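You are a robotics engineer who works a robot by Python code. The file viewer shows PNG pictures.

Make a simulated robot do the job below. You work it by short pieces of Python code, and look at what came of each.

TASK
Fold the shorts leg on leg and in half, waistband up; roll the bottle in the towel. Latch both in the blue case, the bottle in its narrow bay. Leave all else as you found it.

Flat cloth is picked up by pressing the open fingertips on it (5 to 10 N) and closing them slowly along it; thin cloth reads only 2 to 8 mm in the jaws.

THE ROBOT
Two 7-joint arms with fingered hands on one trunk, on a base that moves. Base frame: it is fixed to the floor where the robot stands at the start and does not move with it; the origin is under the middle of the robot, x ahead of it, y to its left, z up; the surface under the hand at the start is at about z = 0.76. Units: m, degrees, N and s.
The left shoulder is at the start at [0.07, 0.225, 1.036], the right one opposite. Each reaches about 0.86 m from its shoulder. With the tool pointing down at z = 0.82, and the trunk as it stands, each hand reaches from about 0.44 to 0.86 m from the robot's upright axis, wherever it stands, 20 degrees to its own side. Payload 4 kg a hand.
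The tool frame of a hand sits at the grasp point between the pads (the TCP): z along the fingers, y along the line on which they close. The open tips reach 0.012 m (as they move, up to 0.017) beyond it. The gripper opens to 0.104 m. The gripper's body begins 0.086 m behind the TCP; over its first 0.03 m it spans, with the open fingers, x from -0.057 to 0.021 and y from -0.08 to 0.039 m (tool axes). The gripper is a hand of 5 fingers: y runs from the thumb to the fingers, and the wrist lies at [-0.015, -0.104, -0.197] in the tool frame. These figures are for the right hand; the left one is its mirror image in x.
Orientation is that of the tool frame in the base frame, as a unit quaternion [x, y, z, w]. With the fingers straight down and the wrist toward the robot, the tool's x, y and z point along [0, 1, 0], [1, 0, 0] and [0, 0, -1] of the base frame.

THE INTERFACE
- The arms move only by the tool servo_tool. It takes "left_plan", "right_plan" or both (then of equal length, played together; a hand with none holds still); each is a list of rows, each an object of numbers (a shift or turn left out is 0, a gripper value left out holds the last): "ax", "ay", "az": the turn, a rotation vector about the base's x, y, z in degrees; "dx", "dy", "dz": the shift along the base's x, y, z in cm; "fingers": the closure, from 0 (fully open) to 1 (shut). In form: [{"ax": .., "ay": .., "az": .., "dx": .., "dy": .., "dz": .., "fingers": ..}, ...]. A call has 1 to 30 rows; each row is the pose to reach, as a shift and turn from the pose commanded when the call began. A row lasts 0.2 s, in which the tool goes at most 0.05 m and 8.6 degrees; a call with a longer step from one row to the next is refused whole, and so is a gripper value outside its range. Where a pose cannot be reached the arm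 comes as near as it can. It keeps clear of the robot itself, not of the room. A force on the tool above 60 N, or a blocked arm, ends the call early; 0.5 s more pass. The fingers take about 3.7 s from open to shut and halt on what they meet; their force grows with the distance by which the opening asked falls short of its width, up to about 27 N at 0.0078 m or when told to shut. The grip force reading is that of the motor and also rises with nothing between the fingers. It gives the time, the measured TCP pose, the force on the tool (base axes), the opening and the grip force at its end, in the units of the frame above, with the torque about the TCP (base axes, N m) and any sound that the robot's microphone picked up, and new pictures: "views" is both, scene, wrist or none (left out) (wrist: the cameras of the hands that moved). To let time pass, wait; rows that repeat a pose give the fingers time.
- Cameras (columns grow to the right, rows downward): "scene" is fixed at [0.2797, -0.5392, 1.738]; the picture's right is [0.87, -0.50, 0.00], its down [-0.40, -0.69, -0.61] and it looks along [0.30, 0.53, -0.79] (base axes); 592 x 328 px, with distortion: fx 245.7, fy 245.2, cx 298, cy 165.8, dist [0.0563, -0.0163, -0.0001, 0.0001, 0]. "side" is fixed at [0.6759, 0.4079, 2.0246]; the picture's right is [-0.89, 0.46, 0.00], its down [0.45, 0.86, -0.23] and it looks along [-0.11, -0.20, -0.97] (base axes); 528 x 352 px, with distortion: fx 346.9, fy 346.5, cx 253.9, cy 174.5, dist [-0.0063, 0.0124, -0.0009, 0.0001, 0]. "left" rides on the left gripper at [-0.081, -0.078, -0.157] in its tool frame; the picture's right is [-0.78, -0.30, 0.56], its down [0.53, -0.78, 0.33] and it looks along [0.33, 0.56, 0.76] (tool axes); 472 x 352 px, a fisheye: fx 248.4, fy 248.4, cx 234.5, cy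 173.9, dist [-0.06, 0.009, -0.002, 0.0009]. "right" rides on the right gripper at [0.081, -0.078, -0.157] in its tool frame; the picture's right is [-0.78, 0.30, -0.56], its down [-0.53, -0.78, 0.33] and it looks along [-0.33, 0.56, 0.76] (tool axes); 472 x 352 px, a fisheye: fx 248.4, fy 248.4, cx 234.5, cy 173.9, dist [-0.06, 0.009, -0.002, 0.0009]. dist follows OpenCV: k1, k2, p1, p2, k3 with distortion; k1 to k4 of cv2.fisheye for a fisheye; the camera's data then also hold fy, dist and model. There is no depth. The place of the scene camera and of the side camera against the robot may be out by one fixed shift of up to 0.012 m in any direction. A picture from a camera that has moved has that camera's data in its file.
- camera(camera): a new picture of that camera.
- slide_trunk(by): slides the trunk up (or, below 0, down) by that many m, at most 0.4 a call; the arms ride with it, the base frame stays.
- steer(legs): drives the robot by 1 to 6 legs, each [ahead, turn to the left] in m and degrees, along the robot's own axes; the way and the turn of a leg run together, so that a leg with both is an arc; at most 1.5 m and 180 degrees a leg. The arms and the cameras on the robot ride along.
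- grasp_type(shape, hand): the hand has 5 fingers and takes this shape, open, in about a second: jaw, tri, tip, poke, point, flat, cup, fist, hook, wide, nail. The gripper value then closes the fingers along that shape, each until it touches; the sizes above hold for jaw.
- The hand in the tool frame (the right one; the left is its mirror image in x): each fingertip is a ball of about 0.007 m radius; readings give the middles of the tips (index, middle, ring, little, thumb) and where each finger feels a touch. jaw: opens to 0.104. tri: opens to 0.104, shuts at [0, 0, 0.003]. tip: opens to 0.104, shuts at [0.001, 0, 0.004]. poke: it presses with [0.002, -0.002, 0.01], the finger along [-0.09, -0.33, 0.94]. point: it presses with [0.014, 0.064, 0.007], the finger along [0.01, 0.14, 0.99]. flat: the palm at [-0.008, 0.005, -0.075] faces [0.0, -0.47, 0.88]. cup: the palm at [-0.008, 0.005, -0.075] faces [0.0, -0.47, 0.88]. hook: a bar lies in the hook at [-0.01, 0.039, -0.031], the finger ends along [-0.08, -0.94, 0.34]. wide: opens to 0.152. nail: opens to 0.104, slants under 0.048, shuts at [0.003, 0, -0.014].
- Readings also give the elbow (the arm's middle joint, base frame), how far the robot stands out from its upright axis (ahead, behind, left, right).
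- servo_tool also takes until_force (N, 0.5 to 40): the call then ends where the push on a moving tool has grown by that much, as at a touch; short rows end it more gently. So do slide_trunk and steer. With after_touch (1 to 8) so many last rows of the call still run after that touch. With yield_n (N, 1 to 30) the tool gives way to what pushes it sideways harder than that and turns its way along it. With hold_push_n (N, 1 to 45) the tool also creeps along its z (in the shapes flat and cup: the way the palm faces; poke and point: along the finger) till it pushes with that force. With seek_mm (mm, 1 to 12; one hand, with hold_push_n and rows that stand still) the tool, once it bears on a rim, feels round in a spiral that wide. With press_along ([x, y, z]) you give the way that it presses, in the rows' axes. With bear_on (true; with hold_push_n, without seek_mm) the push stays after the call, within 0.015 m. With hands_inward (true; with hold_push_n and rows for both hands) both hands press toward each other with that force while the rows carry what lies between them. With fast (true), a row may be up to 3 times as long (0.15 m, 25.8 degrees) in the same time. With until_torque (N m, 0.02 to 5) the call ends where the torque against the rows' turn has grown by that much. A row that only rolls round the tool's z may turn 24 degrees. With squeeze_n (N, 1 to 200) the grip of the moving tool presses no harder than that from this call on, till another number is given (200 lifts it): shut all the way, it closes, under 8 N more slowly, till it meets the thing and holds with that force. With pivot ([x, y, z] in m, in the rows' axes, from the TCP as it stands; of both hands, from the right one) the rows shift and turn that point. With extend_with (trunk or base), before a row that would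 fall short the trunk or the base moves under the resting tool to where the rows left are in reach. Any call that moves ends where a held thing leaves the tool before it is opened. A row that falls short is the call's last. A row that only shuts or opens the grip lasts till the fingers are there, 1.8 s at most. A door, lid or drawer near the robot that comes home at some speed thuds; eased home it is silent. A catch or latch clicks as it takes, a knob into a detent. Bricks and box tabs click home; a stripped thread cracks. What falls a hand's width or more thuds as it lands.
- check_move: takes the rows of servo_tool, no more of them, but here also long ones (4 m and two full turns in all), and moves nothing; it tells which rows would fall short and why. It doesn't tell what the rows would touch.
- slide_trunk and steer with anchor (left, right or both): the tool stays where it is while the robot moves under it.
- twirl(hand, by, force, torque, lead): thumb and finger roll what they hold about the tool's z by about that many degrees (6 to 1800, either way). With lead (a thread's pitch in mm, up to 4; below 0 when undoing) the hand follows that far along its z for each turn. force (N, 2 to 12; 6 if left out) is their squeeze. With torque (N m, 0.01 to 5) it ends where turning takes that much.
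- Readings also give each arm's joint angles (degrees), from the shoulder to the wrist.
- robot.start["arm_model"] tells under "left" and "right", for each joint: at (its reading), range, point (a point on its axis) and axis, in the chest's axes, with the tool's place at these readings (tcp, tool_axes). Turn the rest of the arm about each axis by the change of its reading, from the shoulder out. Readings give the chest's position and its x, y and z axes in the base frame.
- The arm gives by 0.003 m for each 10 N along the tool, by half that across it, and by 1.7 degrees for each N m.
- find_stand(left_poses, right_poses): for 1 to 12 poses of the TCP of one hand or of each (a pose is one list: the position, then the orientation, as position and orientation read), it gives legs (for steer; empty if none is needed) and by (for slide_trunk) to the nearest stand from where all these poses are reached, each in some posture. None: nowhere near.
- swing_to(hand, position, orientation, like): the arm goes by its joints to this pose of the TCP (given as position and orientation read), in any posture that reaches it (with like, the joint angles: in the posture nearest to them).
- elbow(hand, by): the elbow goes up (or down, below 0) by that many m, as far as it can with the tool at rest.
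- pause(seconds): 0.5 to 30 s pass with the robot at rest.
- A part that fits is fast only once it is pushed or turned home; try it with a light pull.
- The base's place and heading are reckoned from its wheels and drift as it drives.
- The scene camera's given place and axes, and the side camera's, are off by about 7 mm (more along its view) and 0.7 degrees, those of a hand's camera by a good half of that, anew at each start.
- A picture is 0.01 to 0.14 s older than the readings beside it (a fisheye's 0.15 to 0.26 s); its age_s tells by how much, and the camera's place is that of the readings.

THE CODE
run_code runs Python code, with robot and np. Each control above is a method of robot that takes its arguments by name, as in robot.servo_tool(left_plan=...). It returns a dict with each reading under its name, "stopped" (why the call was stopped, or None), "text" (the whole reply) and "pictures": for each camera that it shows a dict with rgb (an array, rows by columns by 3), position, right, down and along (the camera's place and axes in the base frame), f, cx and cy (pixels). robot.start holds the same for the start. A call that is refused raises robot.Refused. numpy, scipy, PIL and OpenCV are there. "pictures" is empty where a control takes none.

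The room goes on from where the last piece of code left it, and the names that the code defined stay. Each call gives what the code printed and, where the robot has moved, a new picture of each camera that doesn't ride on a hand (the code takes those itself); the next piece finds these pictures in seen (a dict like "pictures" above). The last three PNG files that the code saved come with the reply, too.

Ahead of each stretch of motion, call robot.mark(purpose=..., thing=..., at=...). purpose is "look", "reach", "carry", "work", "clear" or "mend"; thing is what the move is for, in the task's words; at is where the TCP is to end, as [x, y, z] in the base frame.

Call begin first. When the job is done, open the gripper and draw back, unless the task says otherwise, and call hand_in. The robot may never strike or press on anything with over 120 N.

Request:
begin()

```text
The code runs in /workdir/runs/start0.
clock: 0.0
left_position: [0.4317, 0.4327, 0.9434]
left_orientation: [0.708, 0.706, 0.001, -0.001]
left_wrist_force: [0.0, 0.0, 0.0]
left_wrist_torque: [0.0, 0.0, 0.0]
left_width: 0.1037
left_gripper_force: 0.0
left_shape: jaw
left_fingertips: [[-0.0051, 0.0574, 0.0033], [0.0115, 0.0591, 0.0037], [0.0283, 0.0597, 0.0001], [0.0424, 0.0572, -0.0198], [0.0, -0.0591, 0.002]]
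left_joint angles: [16.1, 67.0, 22.5, 119.9, 71.1, -100.4, 19.4]
left_elbow: [0.122, 0.532, 0.924]
right_position: [0.6049, -0.0819, 0.9558]
right_orientation: [0.707, 0.707, 0.0, 0.0]
right_wrist_force: [0.0, 0.0, 0.0]
right_wrist_torque: [0.0, 0.0, 0.0]
right_width: 0.1037
right_gripper_force: 0.1
right_shape: jaw
right_fingertips: [[0.0059, 0.0578, 0.0024], [-0.011, 0.0597, 0.0044], [-0.0285, 0.0588, 0.0], [-0.0431, 0.0571, -0.019], [0.0003, -0.0591, 0.002]]
right_joint angles: [82.9, 23.9, -59.1, 94.5, 50.6, -100.2, 55.8]
right_elbow: [0.378, -0.343, 1.008]
trunk travel left (down, up): [-0.531, 0.409]
robot x, y, heading: [-0.0004, 0.0004, 0.2]
stands out: [0.68, 0.27, 0.61, 0.42]
chest position: [0.0002, 0.0003, 1.0358]
chest axes: [[1.0, 0.0, -0.0002], [0.0, 1.0, -0.0001], [0.0002, 0.0001, 1.0]]
at 0 s; pictures: scene, side
```

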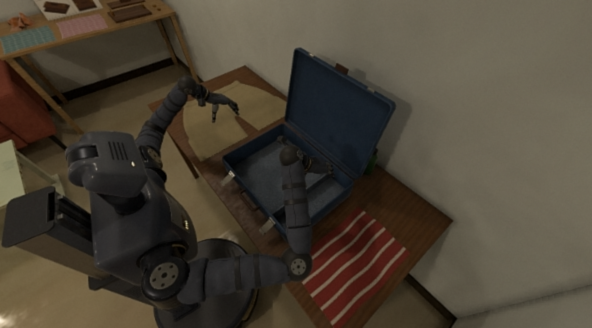

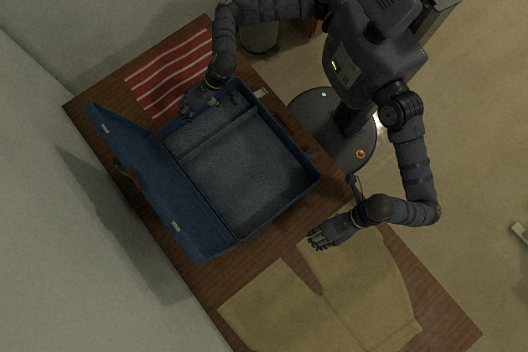

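```python
import cv2, json
from PIL import Image
print(robot.start.keys())
print({k:v for k,v in robot.start.items() if k not in ('pictures','text','arm_model')})
print(robot.start['arm_model'])
P={}
for c in ['scene','side','left','right']:
    r=robot.camera(camera=c)
    p=r['pictures'][c]; P[c]=p
    print(c,{k:v for k,v in p.items() if k!='rgb'})
def save(p,name,s=3,crop=None,gain=1.0):
    im=p['rgb'] if isinstance(p,dict) else p
    if crop: im=im[crop[1]:crop[3],crop[0]:crop[2]]
    im=cv2.resize(im,None,fx=s,fy=s,interpolation=cv2.INTER_CUBIC)
    if gain!=1: im=np.clip(255*(im/255.)**(1/gain),0,255).astype(np.uint8)
    Image.fromarray(im).save(name)
save(P['scene'],'a.png',3,gain=1.4); save(P['side'],'b.png',3,gain=1.4)
save(np.hstack([P['left']['rgb'],P['right']['rgb']]),'c.png',2,gain=1.4)
```

```text
dict_keys(['stopped', 'text', 'clock', 'left_position', 'left_orientation', 'left_wrist_force', 'left_wrist_torque', 'left_width', 'left_gripper_force', 'left_shape', 'left_fingertips', 'left_joint angles', 'left_elbow', 'right_position', 'right_orientation', 'right_wrist_force', 'right_wrist_torque', 'right_width', 'right_gripper_force', 'right_shape', 'right_fingertips', 'right_joint angles', 'right_elbow', 'trunk travel left (down, up)', 'robot x, y, heading', 'stands out', 'chest position', 'chest axes', 'pictures', 'arm_model'])
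{'stopped': None, 'clock': 0.0, 'left_position': [0.4317, 0.4327, 0.9434], 'left_orientation': [0.708, 0.706, 0.001, -0.001], 'left_wrist_force': [0.0, 0.0, 0.0], 'left_wrist_torque': [0.0, 0.0, 0.0], 'left_width': 0.1037, 'left_gripper_force': 0.0, 'left_shape': 'jaw', 'left_fingertips': [[-0.0051, 0.0574, 0.0033], [0.0115, 0.0591, 0.0037], [0.0283, 0.0597, 0.0001], [0.0424, 0.0572, -0.0198], [0.0, -0.0591, 0.002]], 'left_joint angles': [16.1, 67.0, 22.5, 119.9, 71.1, -100.4, 19.4], 'left_elbow': [0.122, 0.532, 0.924], 'right_position': [0.6049, -0.0819, 0.9558], 'right_orientation': [0.707, 0.707, 0.0, 0.0], 'right_wrist_force': [0.0, 0.0, 0.0], 'right_wrist_torque': [0.0, 0.0, 0.0], 'right_width': 0.1037, 'right_gripper_force': 0.1, 'right_shape': 'jaw', 'right_fingertips': [[0.0059, 0.0578, 0.0024], [-0.011, 0.0597, 0.0044], [-0.0285, 0.0588, 0.0], [-0.0431, 0.0571, -0.019], [0.0003, -0.0591, 0.002]], 'right_joint angles': [82.9, 23.9, -59.1, 94.5, 50.6, -100.2, 55.8], 'right_elbow': [0.378, -0.343, 1.008], 'trunk travel left (down, up)': [-0.531, 0.409], 'robot x, y, heading': [-0.0004, 0.0004, 0.2], 'stands out': [0.68, 0.27, 0.61, 0.42], 'chest position': [0.0002, 0.0003, 1.0358], 'chest axes': [[1.0, 0.0, -0.0002], [0.0, 1.0, -0.0001], [0.0002, 0.0001, 1.0]]}
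{'left': {'at': [16.08, 66.98, 22.47, 119.89, 71.11, -100.41, 19.42], 'range': [[-66.0, 170.0], [-23.0, 147.0], [-147.0, 147.0], [2.0, 144.0], [-164.0, 164.0], [-115.0, 115.0], [-172.0, 172.0]], 'point': [[0.0698, 0.1548, 0.0001], [0.0698, 0.2248, 0.0001], [0.0806, 0.316, -0.0371], [0.1214, 0.5316, -0.1119], [0.1938, 0.5164, -0.0429], [0.3269, 0.447, 0.1052], [0.36, 0.447, 0.0613]], 'axis': [[0.0, -1.0, -0.0001], [0.9608, 0.0, 0.2772], [-0.1084, -0.9204, 0.3756], [0.603, -0.3613, -0.7113], [-0.6312, 0.3292, -0.7023], [-0.2664, -0.9424, -0.2023], [-0.6023, -0.0011, 0.7982]], 'slides': [False, False, False, False, False, False, False], 'tcp': [0.4314, 0.4323, -0.092], 'tool_axes': [[0.001, 1.0, 0.0021], [1.0, -0.001, 0.0006], [0.0007, 0.0021, -1.0]]}, 'right': {'at': [82.93, 23.85, -59.15, 94.48, 50.65, -100.17, 55.84], 'range': [[-66.0, 170.0], [-23.0, 147.0], [-147.0, 147.0], [2.0, 144.0], [-164.0, 164.0], [-115.0, 115.0], [-172.0, 172.0]], 'point': [[0.0698, -0.1552, 0.0001], [0.0698, -0.2252, 0.0], [0.1597, -0.2652, -0.0111], [0.3775, -0.3429, -0.0278], [0.4295, -0.269, 0.0177], [0.5002, -0.0973, 0.1176], [0.5333, -0.0973, 0.0736]], 'axis': [[0.0, -1.0, -0.0001], [-0.123, 0.0001, -0.9924], [0.9076, -0.4044, -0.1126], [-0.1002, -0.4691, 0.8774], [0.3354, 0.8143, 0.4737], [0.6608, -0.5618, 0.4978], [0.6016, -0.0001, -0.7988]], 'slides': [False, False, False, False, False, False, False], 'tcp': [0.6046, -0.0823, -0.0797], 'tool_axes': [[0.0003, 1.0, 0.0001], [1.0, -0.0003, -0.0002], [-0.0002, 0.0001, -1.0]]}}
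scene {'position': array([ 0.2797, -0.5392,  1.738 ]), 'right': array([ 0.8673, -0.4978,  0.    ]), 'down': array([-0.3954, -0.6888, -0.6076]), 'along': array([ 0.3025,  0.527 , -0.7942]), 'f': 245.7, 'cx': 298.0, 'cy': 165.8, 'fy': 245.2, 'dist': array([ 0.0563, -0.0163, -0.0001,  0.0001,  0.    ]), 'model': 'radial', 'age_s': 0.045}
side {'position': array([0.6759, 0.4079, 2.0246]), 'right': array([-0.8877,  0.4603,  0.    ]), 'down': array([ 0.4482,  0.8643, -0.2283]), 'along': array([-0.1051, -0.2027, -0.9736]), 'f': 346.9, 'cx': 253.9, 'cy': 174.5, 'fy': 346.5, 'dist': array([-0.0063,  0.0124, -0.0009,  0.0001,  0.    ]), 'model': 'radial', 'age_s': 0.076}
left {'position': array([0.353 , 0.3515, 1.0999]), 'right': array([-0.2961, -0.7746, -0.5589]), 'down': array([-0.776 ,  0.5362, -0.332 ]), 'along': array([ 0.5569,  0.3354, -0.7598]), 'f': 248.4, 'cx': 234.5, 'cy': 173.9, 'fy': 248.4, 'dist': array([-0.06  ,  0.009 , -0.002 ,  0.0009]), 'model': 'fisheye', 'age_s': 0.187}
right {'position': array([5.2740e-01, 4.0000e-04, 1.1128e+00]), 'right': array([ 0.2959, -0.7763,  0.5565]), 'down': array([-0.7768, -0.5347, -0.3327]), 'along': array([ 0.5559, -0.3339, -0.7613]), 'f': 248.4, 'cx': 234.5, 'cy': 173.9, 'fy': 248.4, 'dist': array([-0.06  ,  0.009 , -0.002 ,  0.0009]), 'model': 'fisheye', 'age_s': 0.187}
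at 0 s; pictures: a.png, b.png, c.png
```

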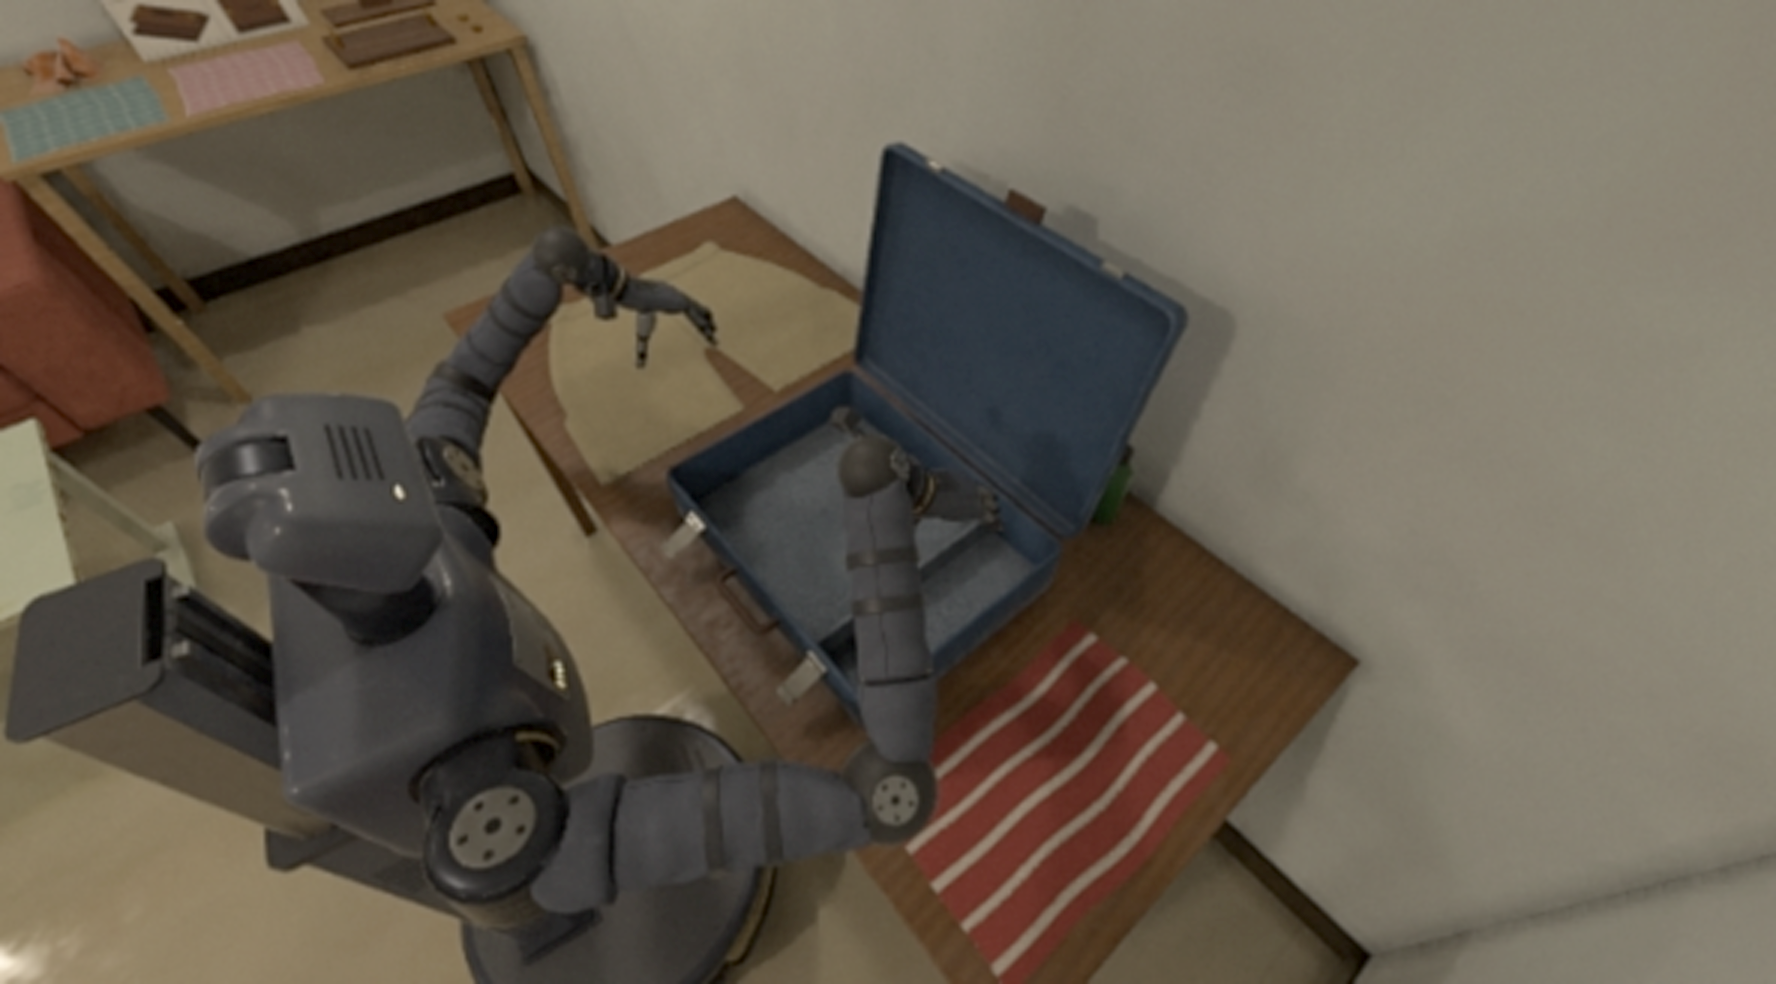

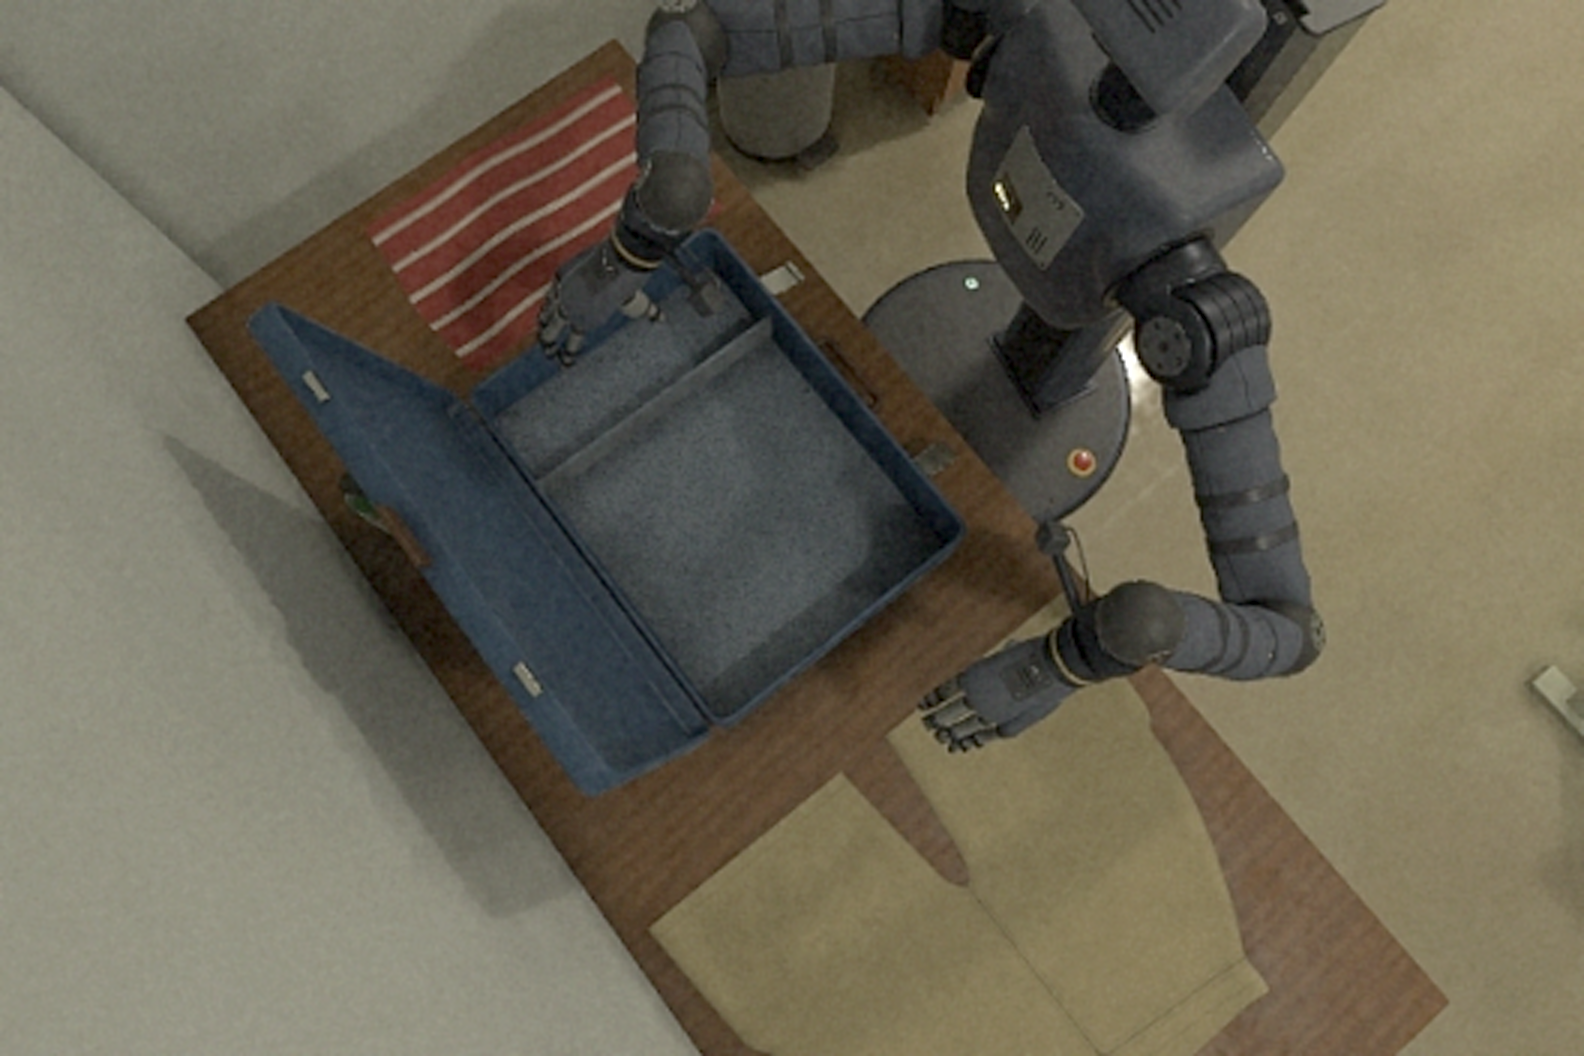

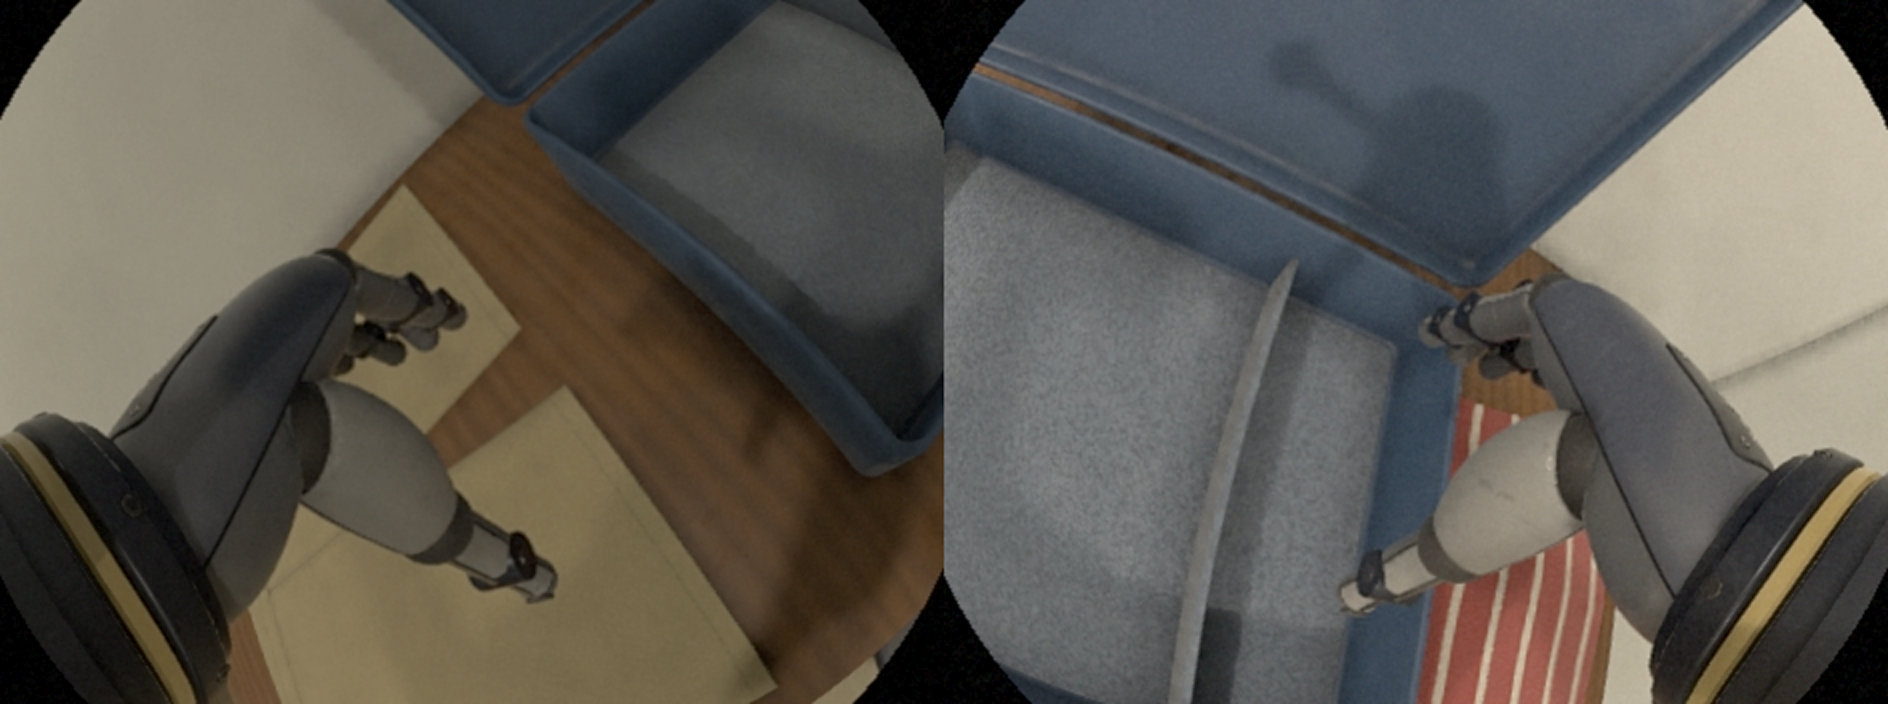

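```python
from scipy.spatial.transform import Rotation as Rot
def K(p): return np.array([[p['f'],0,p['cx']],[0,p['fy'],p['cy']],[0,0,1.]])
def Rc(p): return np.array([p['right'],p['down'],p['along']],float)
def ray(p,u,v):
    pt=np.array([[[u,v]]],float)
    if p['model']=='fisheye':
        x=(u-p['cx'])/p['f']; y=(v-p['cy'])/p['fy']; td=np.hypot(x,y); t=td; k=p['dist']
        for _ in range(20):
            t=td/(1+k[0]*t**2+k[1]*t**4+k[2]*t**6+k[3]*t**8)
        d=np.array([x/max(td,1e-9)*np.sin(t),y/max(td,1e-9)*np.sin(t),np.cos(t)])
    else:
        n=cv2.undistortPoints(pt,K(p),np.array(p['dist']))[0,0]; d=np.array([n[0],n[1],1.])
    d=Rc(p).T@d
    return d/np.linalg.norm(d)
def onz(p,u,v,z=0.76):
    d=ray(p,u,v); o=np.array(p['position']); return o+d*(z-o[2])/d[2]
def proj(p,X):
    X=np.asarray(X,float); sh=X.shape[:-1]; X=X.reshape(-1,3)
    c=(X-np.array(p['position']))@Rc(p).T; k=p['dist']
    if p['model']=='fisheye':
        r=np.hypot(c[:,0],c[:,1]); t=np.arctan2(r,c[:,2]); td=t*(1+k[0]*t**2+k[1]*t**4+k[2]*t**6+k[3]*t**8)
        x=c[:,0]/np.maximum(r,1e-9)*td; y=c[:,1]/np.maximum(r,1e-9)*td
        bad=t>1.35
    else:
        a=c[:,0]/c[:,2]; b=c[:,1]/c[:,2]; r2=a*a+b*b; s=1+k[0]*r2+k[1]*r2**2+k[4]*r2**3
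        x=a*s+2*k[2]*a*b+k[3]*(r2+2*a*a); y=b*s+k[2]*(r2+2*b*b)+2*k[3]*a*b
        bad=(c[:,2]<=0)|(r2>3.5)
    uv=np.stack([x*p['f']+p['cx'],y*p['fy']+p['cy']],1); uv[bad]=-999
    return uv.reshape(*sh,2)
def tri(obs):
    A=np.zeros((3,3));b=np.zeros(3);L=[]
    for p,u,v in obs:
        d=ray(p,u,v);o=np.array(p['position']);M=np.eye(3)-np.outer(d,d);A+=M;b+=M@o;L.append((M,o))
    X=np.linalg.solve(A,b)
    return X.round(4),[round(float(np.linalg.norm(M@(X-o))),4) for M,o in L]
def gam(im,g): return np.clip(255*(im/255.)**(1/g),0,255).astype(np.uint8)
def top(p,xr,yr,z=0.76,res=0.001,grid=0.05,gain=1.4):
    # picture: up = +x, right = -y
    xs=np.arange(xr[1],xr[0],-res); ys=np.arange(yr[1],yr[0],-res)
    Y,X=np.meshgrid(ys,xs); uv=proj(p,np.stack([X,Y,np.full_like(X,z)],-1)).astype(np.float32)
    im=gam(cv2.remap(p['rgb'],uv[...,0],uv[...,1],cv2.INTER_CUBIC),gain)
    if grid:
        ov=im.copy()
        for x in np.arange(np.ceil(xr[0]/grid)*grid,xr[1],grid):
            r=int(round((xr[1]-x)/res)); cv2.line(ov,(0,r),(im.shape[1],r),(255,255,255),1)
        for y in np.arange(np.ceil(yr[0]/grid)*grid,yr[1],grid):
            c=int(round((yr[1]-y)/res)); cv2.line(ov,(c,0),(c,im.shape[0]),(255,255,255),1)
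        im=cv2.addWeighted(ov,0.25,im,0.75,0)
        for x in np.arange(np.ceil(xr[0]/grid)*grid,xr[1],grid):
            r=int(round((xr[1]-x)/res)); cv2.putText(im,'%.2f'%x,(2,r-2),0,0.4,(255,255,0),1)
        for y in np.arange(np.ceil(yr[0]/grid)*grid,yr[1],grid):
            c=int(round((yr[1]-y)/res)); cv2.putText(im,'%.2f'%y,(c+1,12),0,0.4,(255,255,0),1)
    return im
def sv(im,n): Image.fromarray(im).save(n)
def avgpic(c,n=6):
    ps=[robot.camera(camera=c)['pictures'][c] for _ in range(n)]
    p=dict(ps[-1]); p['rgb']=np.mean([q['rgb'].astype(float) for q in ps],0).round().astype(np.uint8); return p
P0={c:avgpic(c) for c in ['scene','side','left','right']}
sv(top(P0['scene'],(0.15,1.05),(-0.8,1.05),res=0.001),'a.png')
sv(top(P0['side'],(0.15,1.05),(-0.8,1.05),res=0.001),'b.png')
S,D=P0['scene'],P0['side']
def t3(a,b): return tri([(S,(a[0]-1)/3,(a[1]-1)/3),(D,(b[0]-1)/3,(b[1]-1)/3)])
print('table far right',t3((1358,662),(186,320)))
print('table near left',t3((443,318),(1449,1000)))
print('case near left',t3((668,474),(964,527)))
print('case far left',t3((855,370),(722,722)))
print('lid top left',t3((892,146),(592,795)))
print('lid top right',t3((1186,316),(255,312)))
print('shorts hem in near',t3((745,408),(887,737)))
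print('shorts hem in far',t3((778,392),(842,773)))
print('towel far right',t3((1229,763),(364,226)))
print('bottle cap',t3((1128,452),(347,484)))
```

```text
table far right (array([ 1.0905, -0.4628,  0.7363]), [0.0001, 0.0001])
table near left (array([0.0889, 1.007 , 0.7257]), [0.0024, 0.0024])
case near left (array([0.3391, 0.273 , 0.8415]), [0.0019, 0.0019])
case far left (array([0.6976, 0.3403, 0.8415]), [0.0049, 0.0049])
lid top left (array([0.7985, 0.3669, 1.2009]), [0.0032, 0.0032])
lid top right (array([ 0.8858, -0.126 ,  1.2066]), [0.0013, 0.0013])
shorts hem in near (array([0.5237, 0.4453, 0.7423]), [0.0021, 0.0021])
shorts hem in far (array([0.5938, 0.457 , 0.7398]), [0.0002, 0.0002])
towel far right (array([ 0.8253, -0.4792,  0.7386]), [0.0017, 0.0017])
bottle cap (array([ 0.9456, -0.0811,  0.9004]), [0.0012, 0.0012])
at 0 s; pictures: a.png, b.png
```

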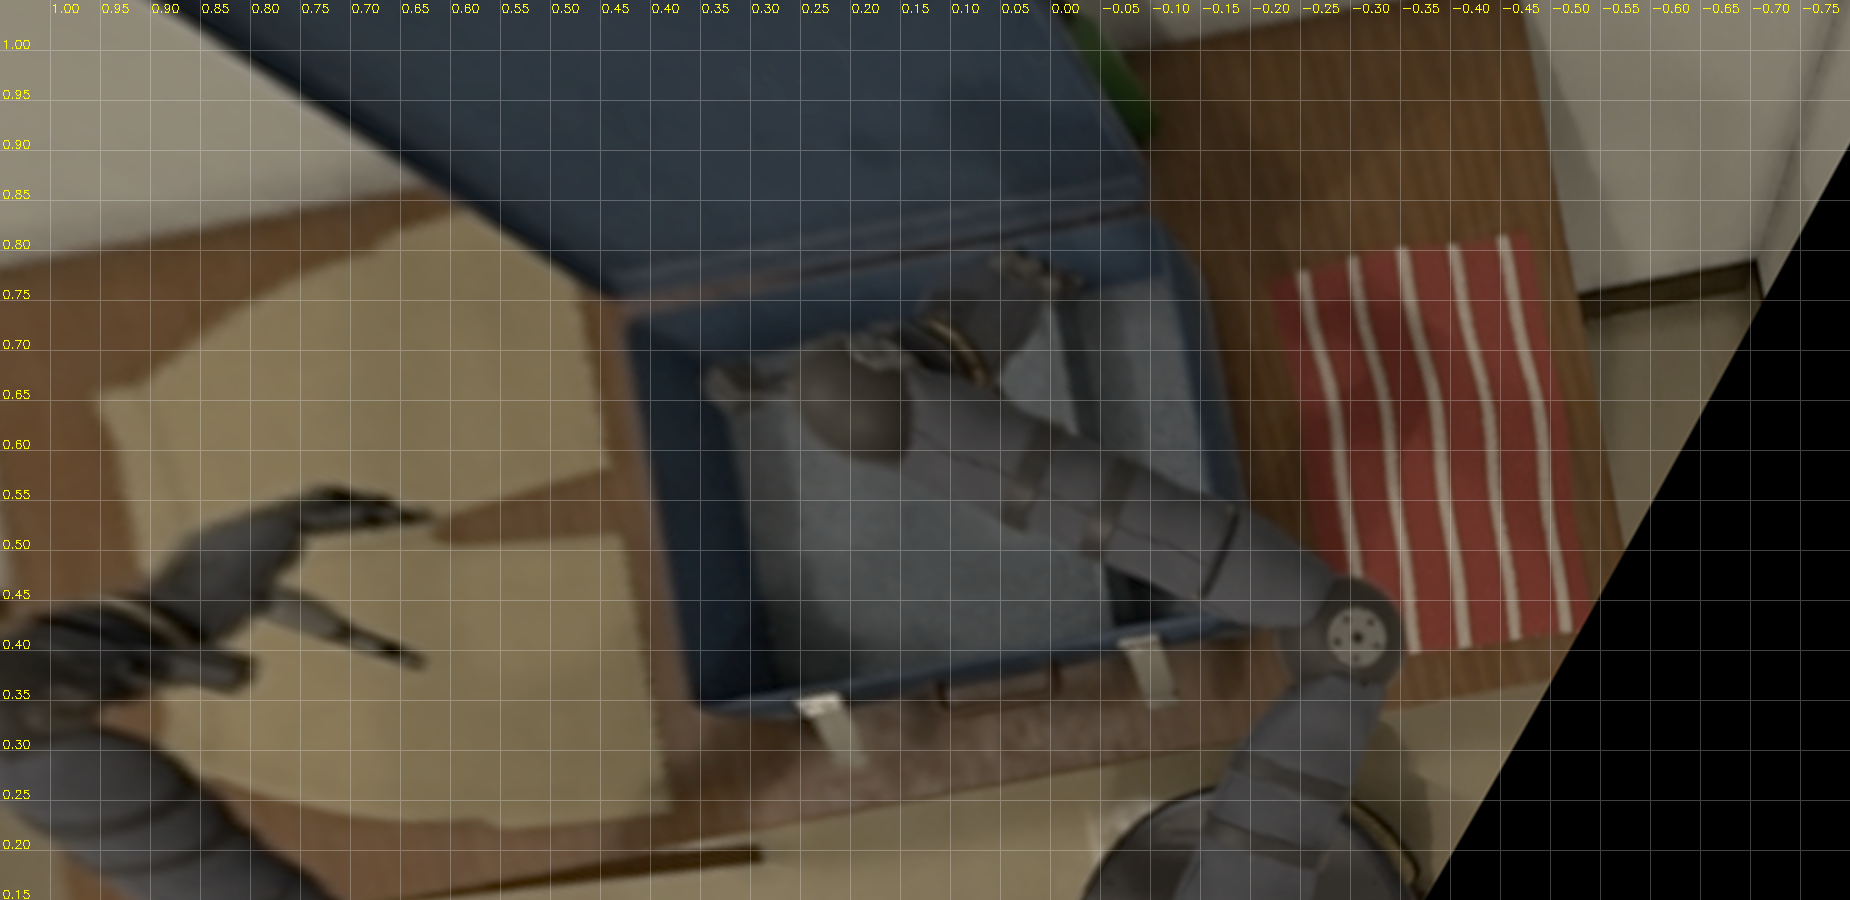

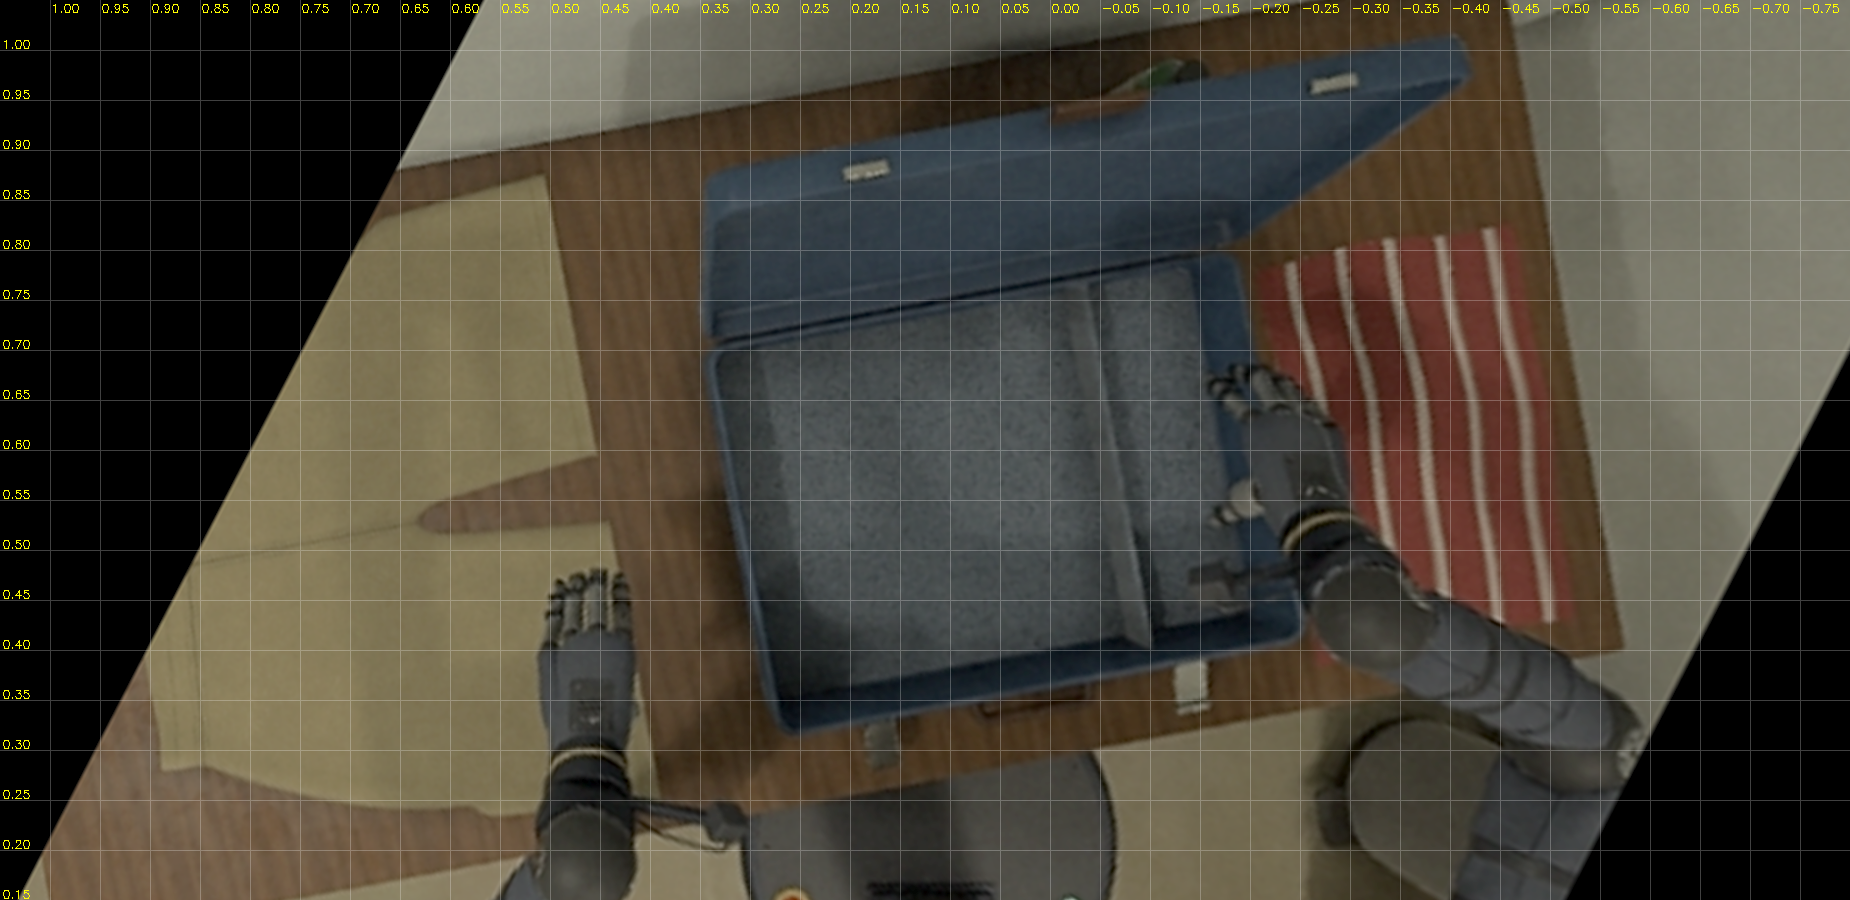

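```python
P0={c:avgpic(c,12) for c in ['scene','side','left','right']}
S,D=P0['scene'],P0['side']
def zoom(p,box,s=8,gain=1.6,tick=10):
    im=p['rgb'][box[1]:box[3],box[0]:box[2]]
    im=gam(cv2.resize(im,None,fx=s,fy=s,interpolation=cv2.INTER_CUBIC),gain).copy()
    if tick:
        for u in range(-(-box[0]//tick)*tick,box[2],tick):
            c=int((u-box[0]+.5)*s); cv2.line(im,(c,0),(c,8),(255,255,0),1); cv2.putText(im,str(u),(c-12,20),0,0.4,(255,255,0),1)
        for v in range(-(-box[1]//tick)*tick,box[3],tick):
            c=int((v-box[1]+.5)*s); cv2.line(im,(0,c),(8,c),(255,255,0),1); cv2.putText(im,str(v),(10,c+4),0,0.4,(255,255,0),1)
    return im
def hs(*ims):
    h=max(i.shape[0] for i in ims); return np.hstack([np.pad(i,((0,h-i.shape[0]),(0,4),(0,0))) for i in ims])
sv(hs(zoom(S,(320,50,410,190),7,2.0),zoom(D,(70,90,180,230),7,2.0)),'a.png')
sv(hs(zoom(S,(210,145,300,250),9,1.8),zoom(D,(235,70,330,185),9,1.8)),'b.png')
sv(hs(zoom(P0['left'],(0,0,472,352),2,1.4,50),zoom(P0['right'],(0,0,472,352),2,1.4,50)),'c.png')
```

```text
at 0 s; pictures: a.png, b.png, c.png
```

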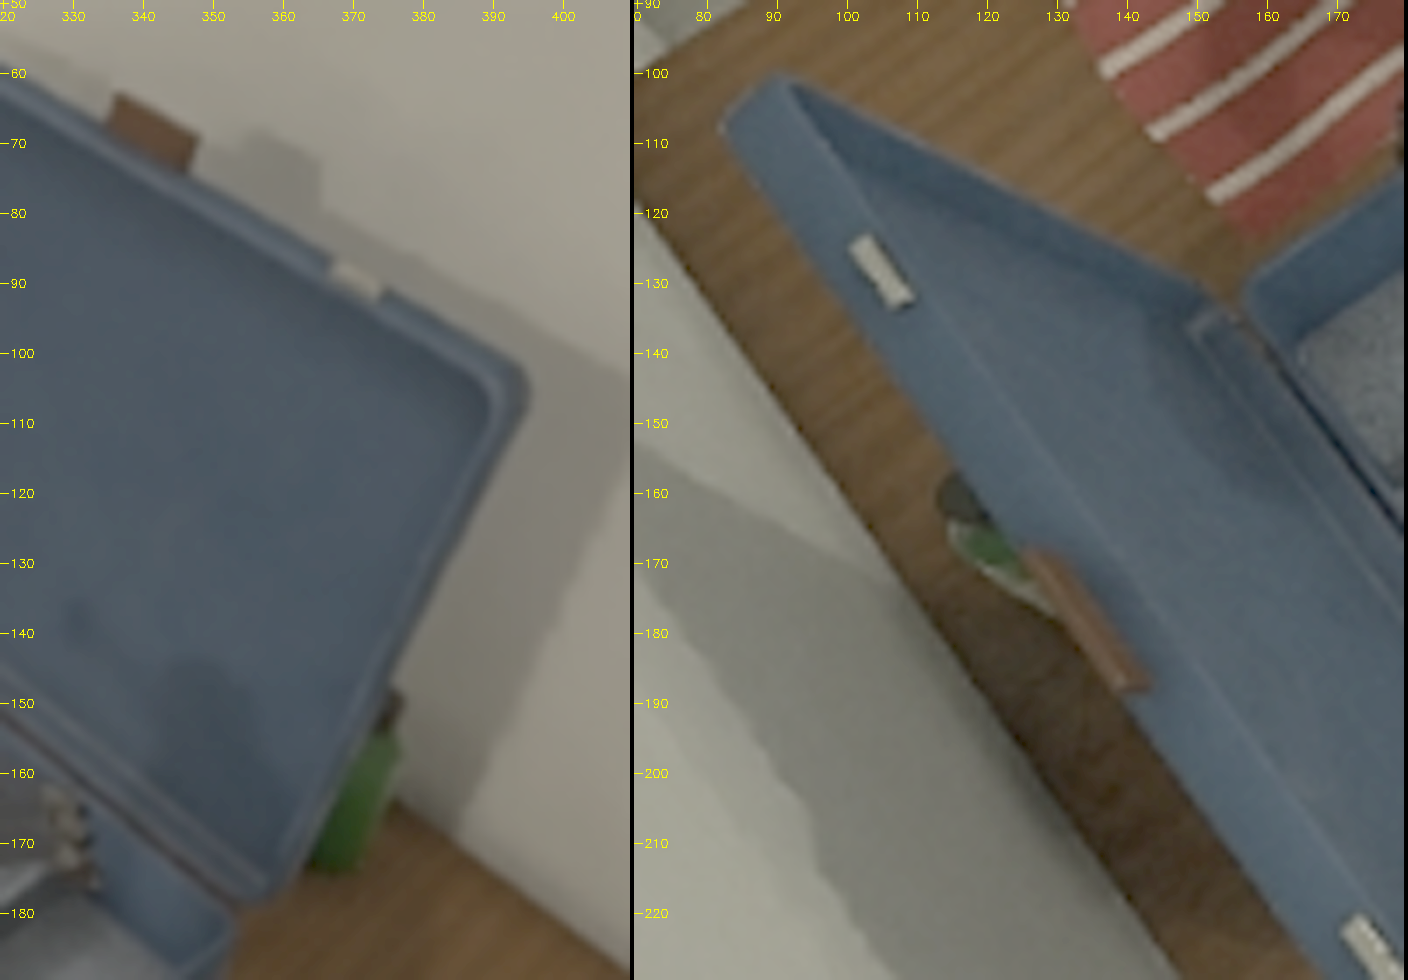

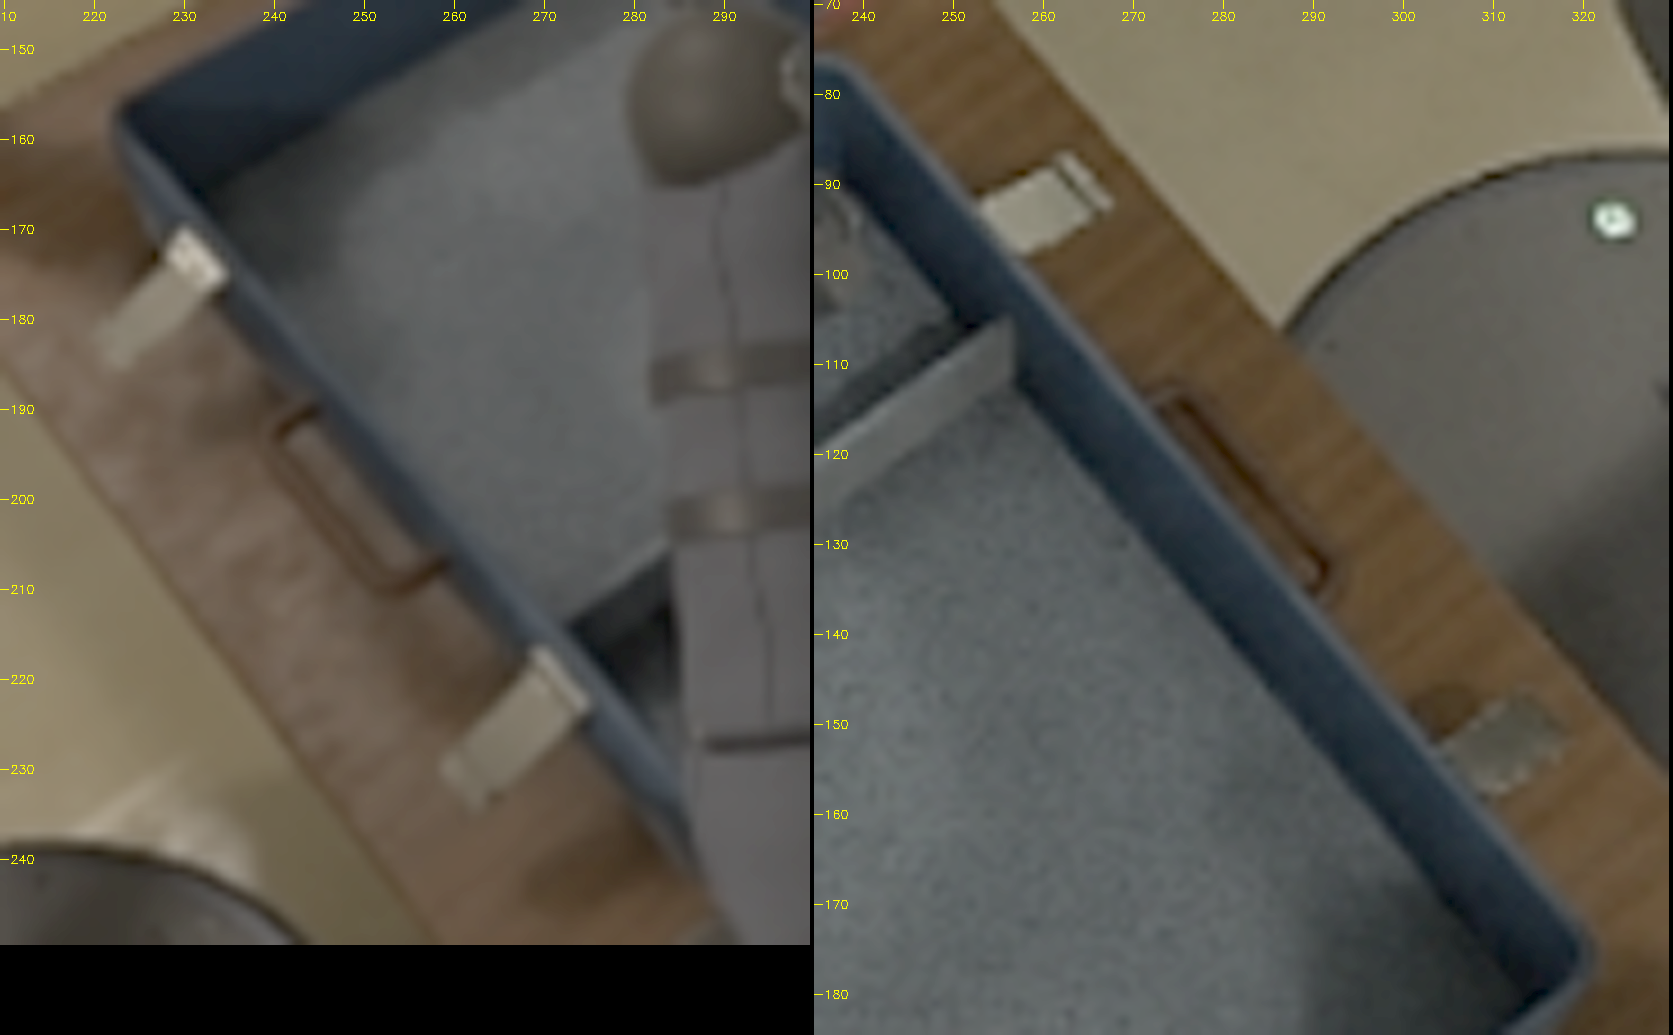

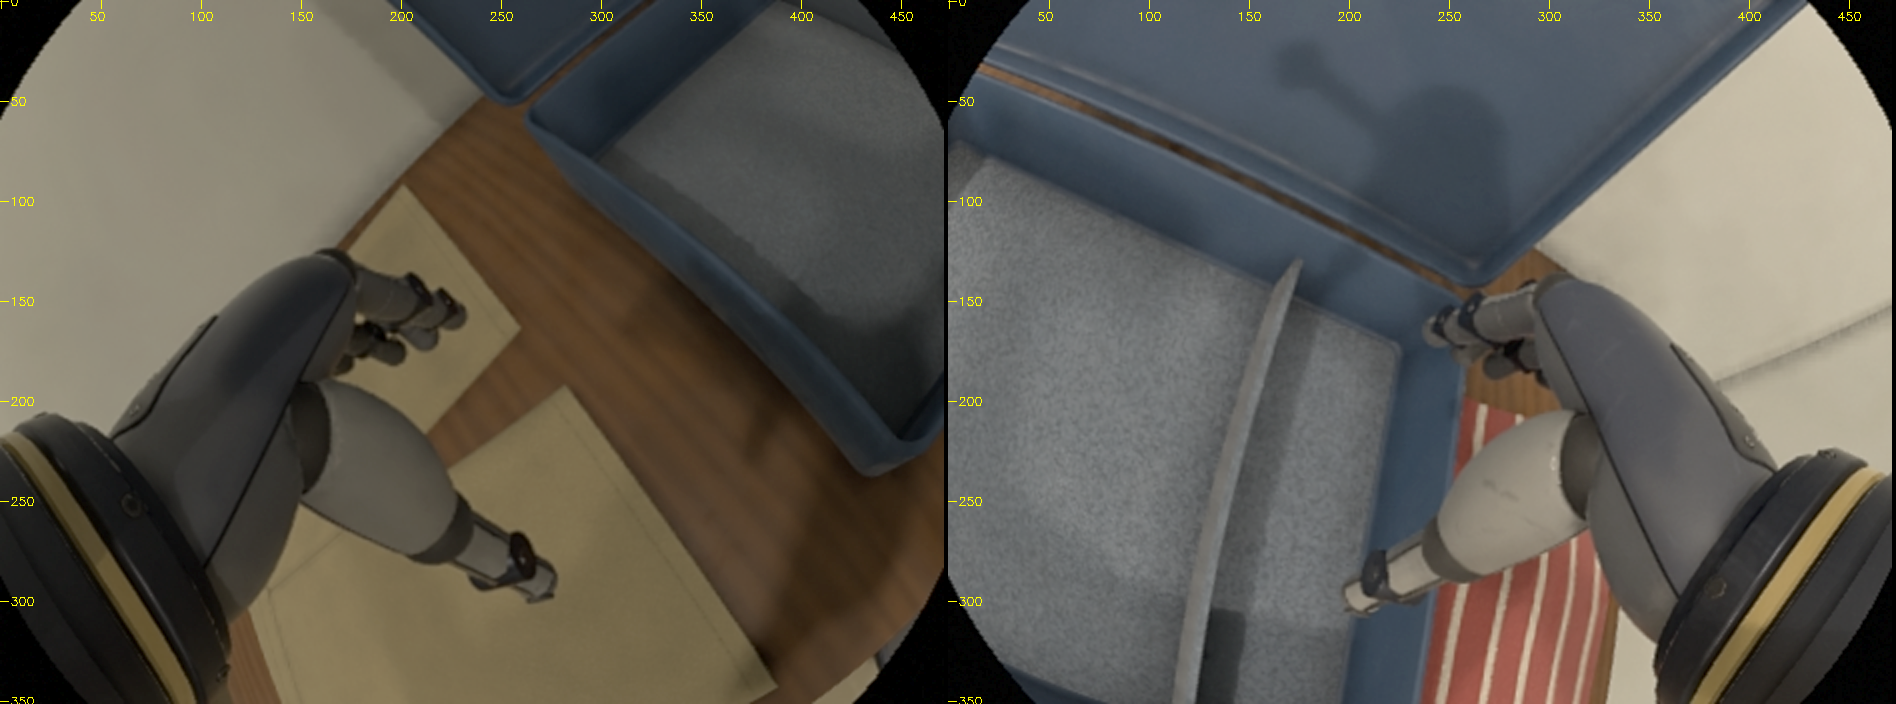

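```python
L0,R0=P0['left'],P0['right']
def mark(im,p,box,s,pts,col=(255,0,0)):
    for X in pts:
        u,v=proj(p,np.array(X,float)); cv2.circle(im,(int((u-box[0]+.5)*s),int((v-box[1]+.5)*s)),4,col,1)
    return im
def tips(r,h):
    R=Rot.from_quat(r[h+'_orientation']); return np.array(r[h+'_position'])+R.apply(np.array(r[h+'_fingertips']))
T=np.vstack([tips(robot.start,'left'),tips(robot.start,'right')])
b=(140,55,300,175); sv(mark(zoom(S,b,10,1.6),S,b,10,T),'a.png')
b=(290,150,460,328); b2=(115,5,250,135)
sv(hs(mark(zoom(S,b,6,1.6),S,b,6,T),mark(zoom(D,b2,7,1.6),D,b2,7,T)),'b.png')
b=(205,190,490,352); sv(mark(zoom(D,b,6,1.6),D,b,6,T),'c.png')
```

```text
at 0 s; pictures: a.png, b.png, c.png
```

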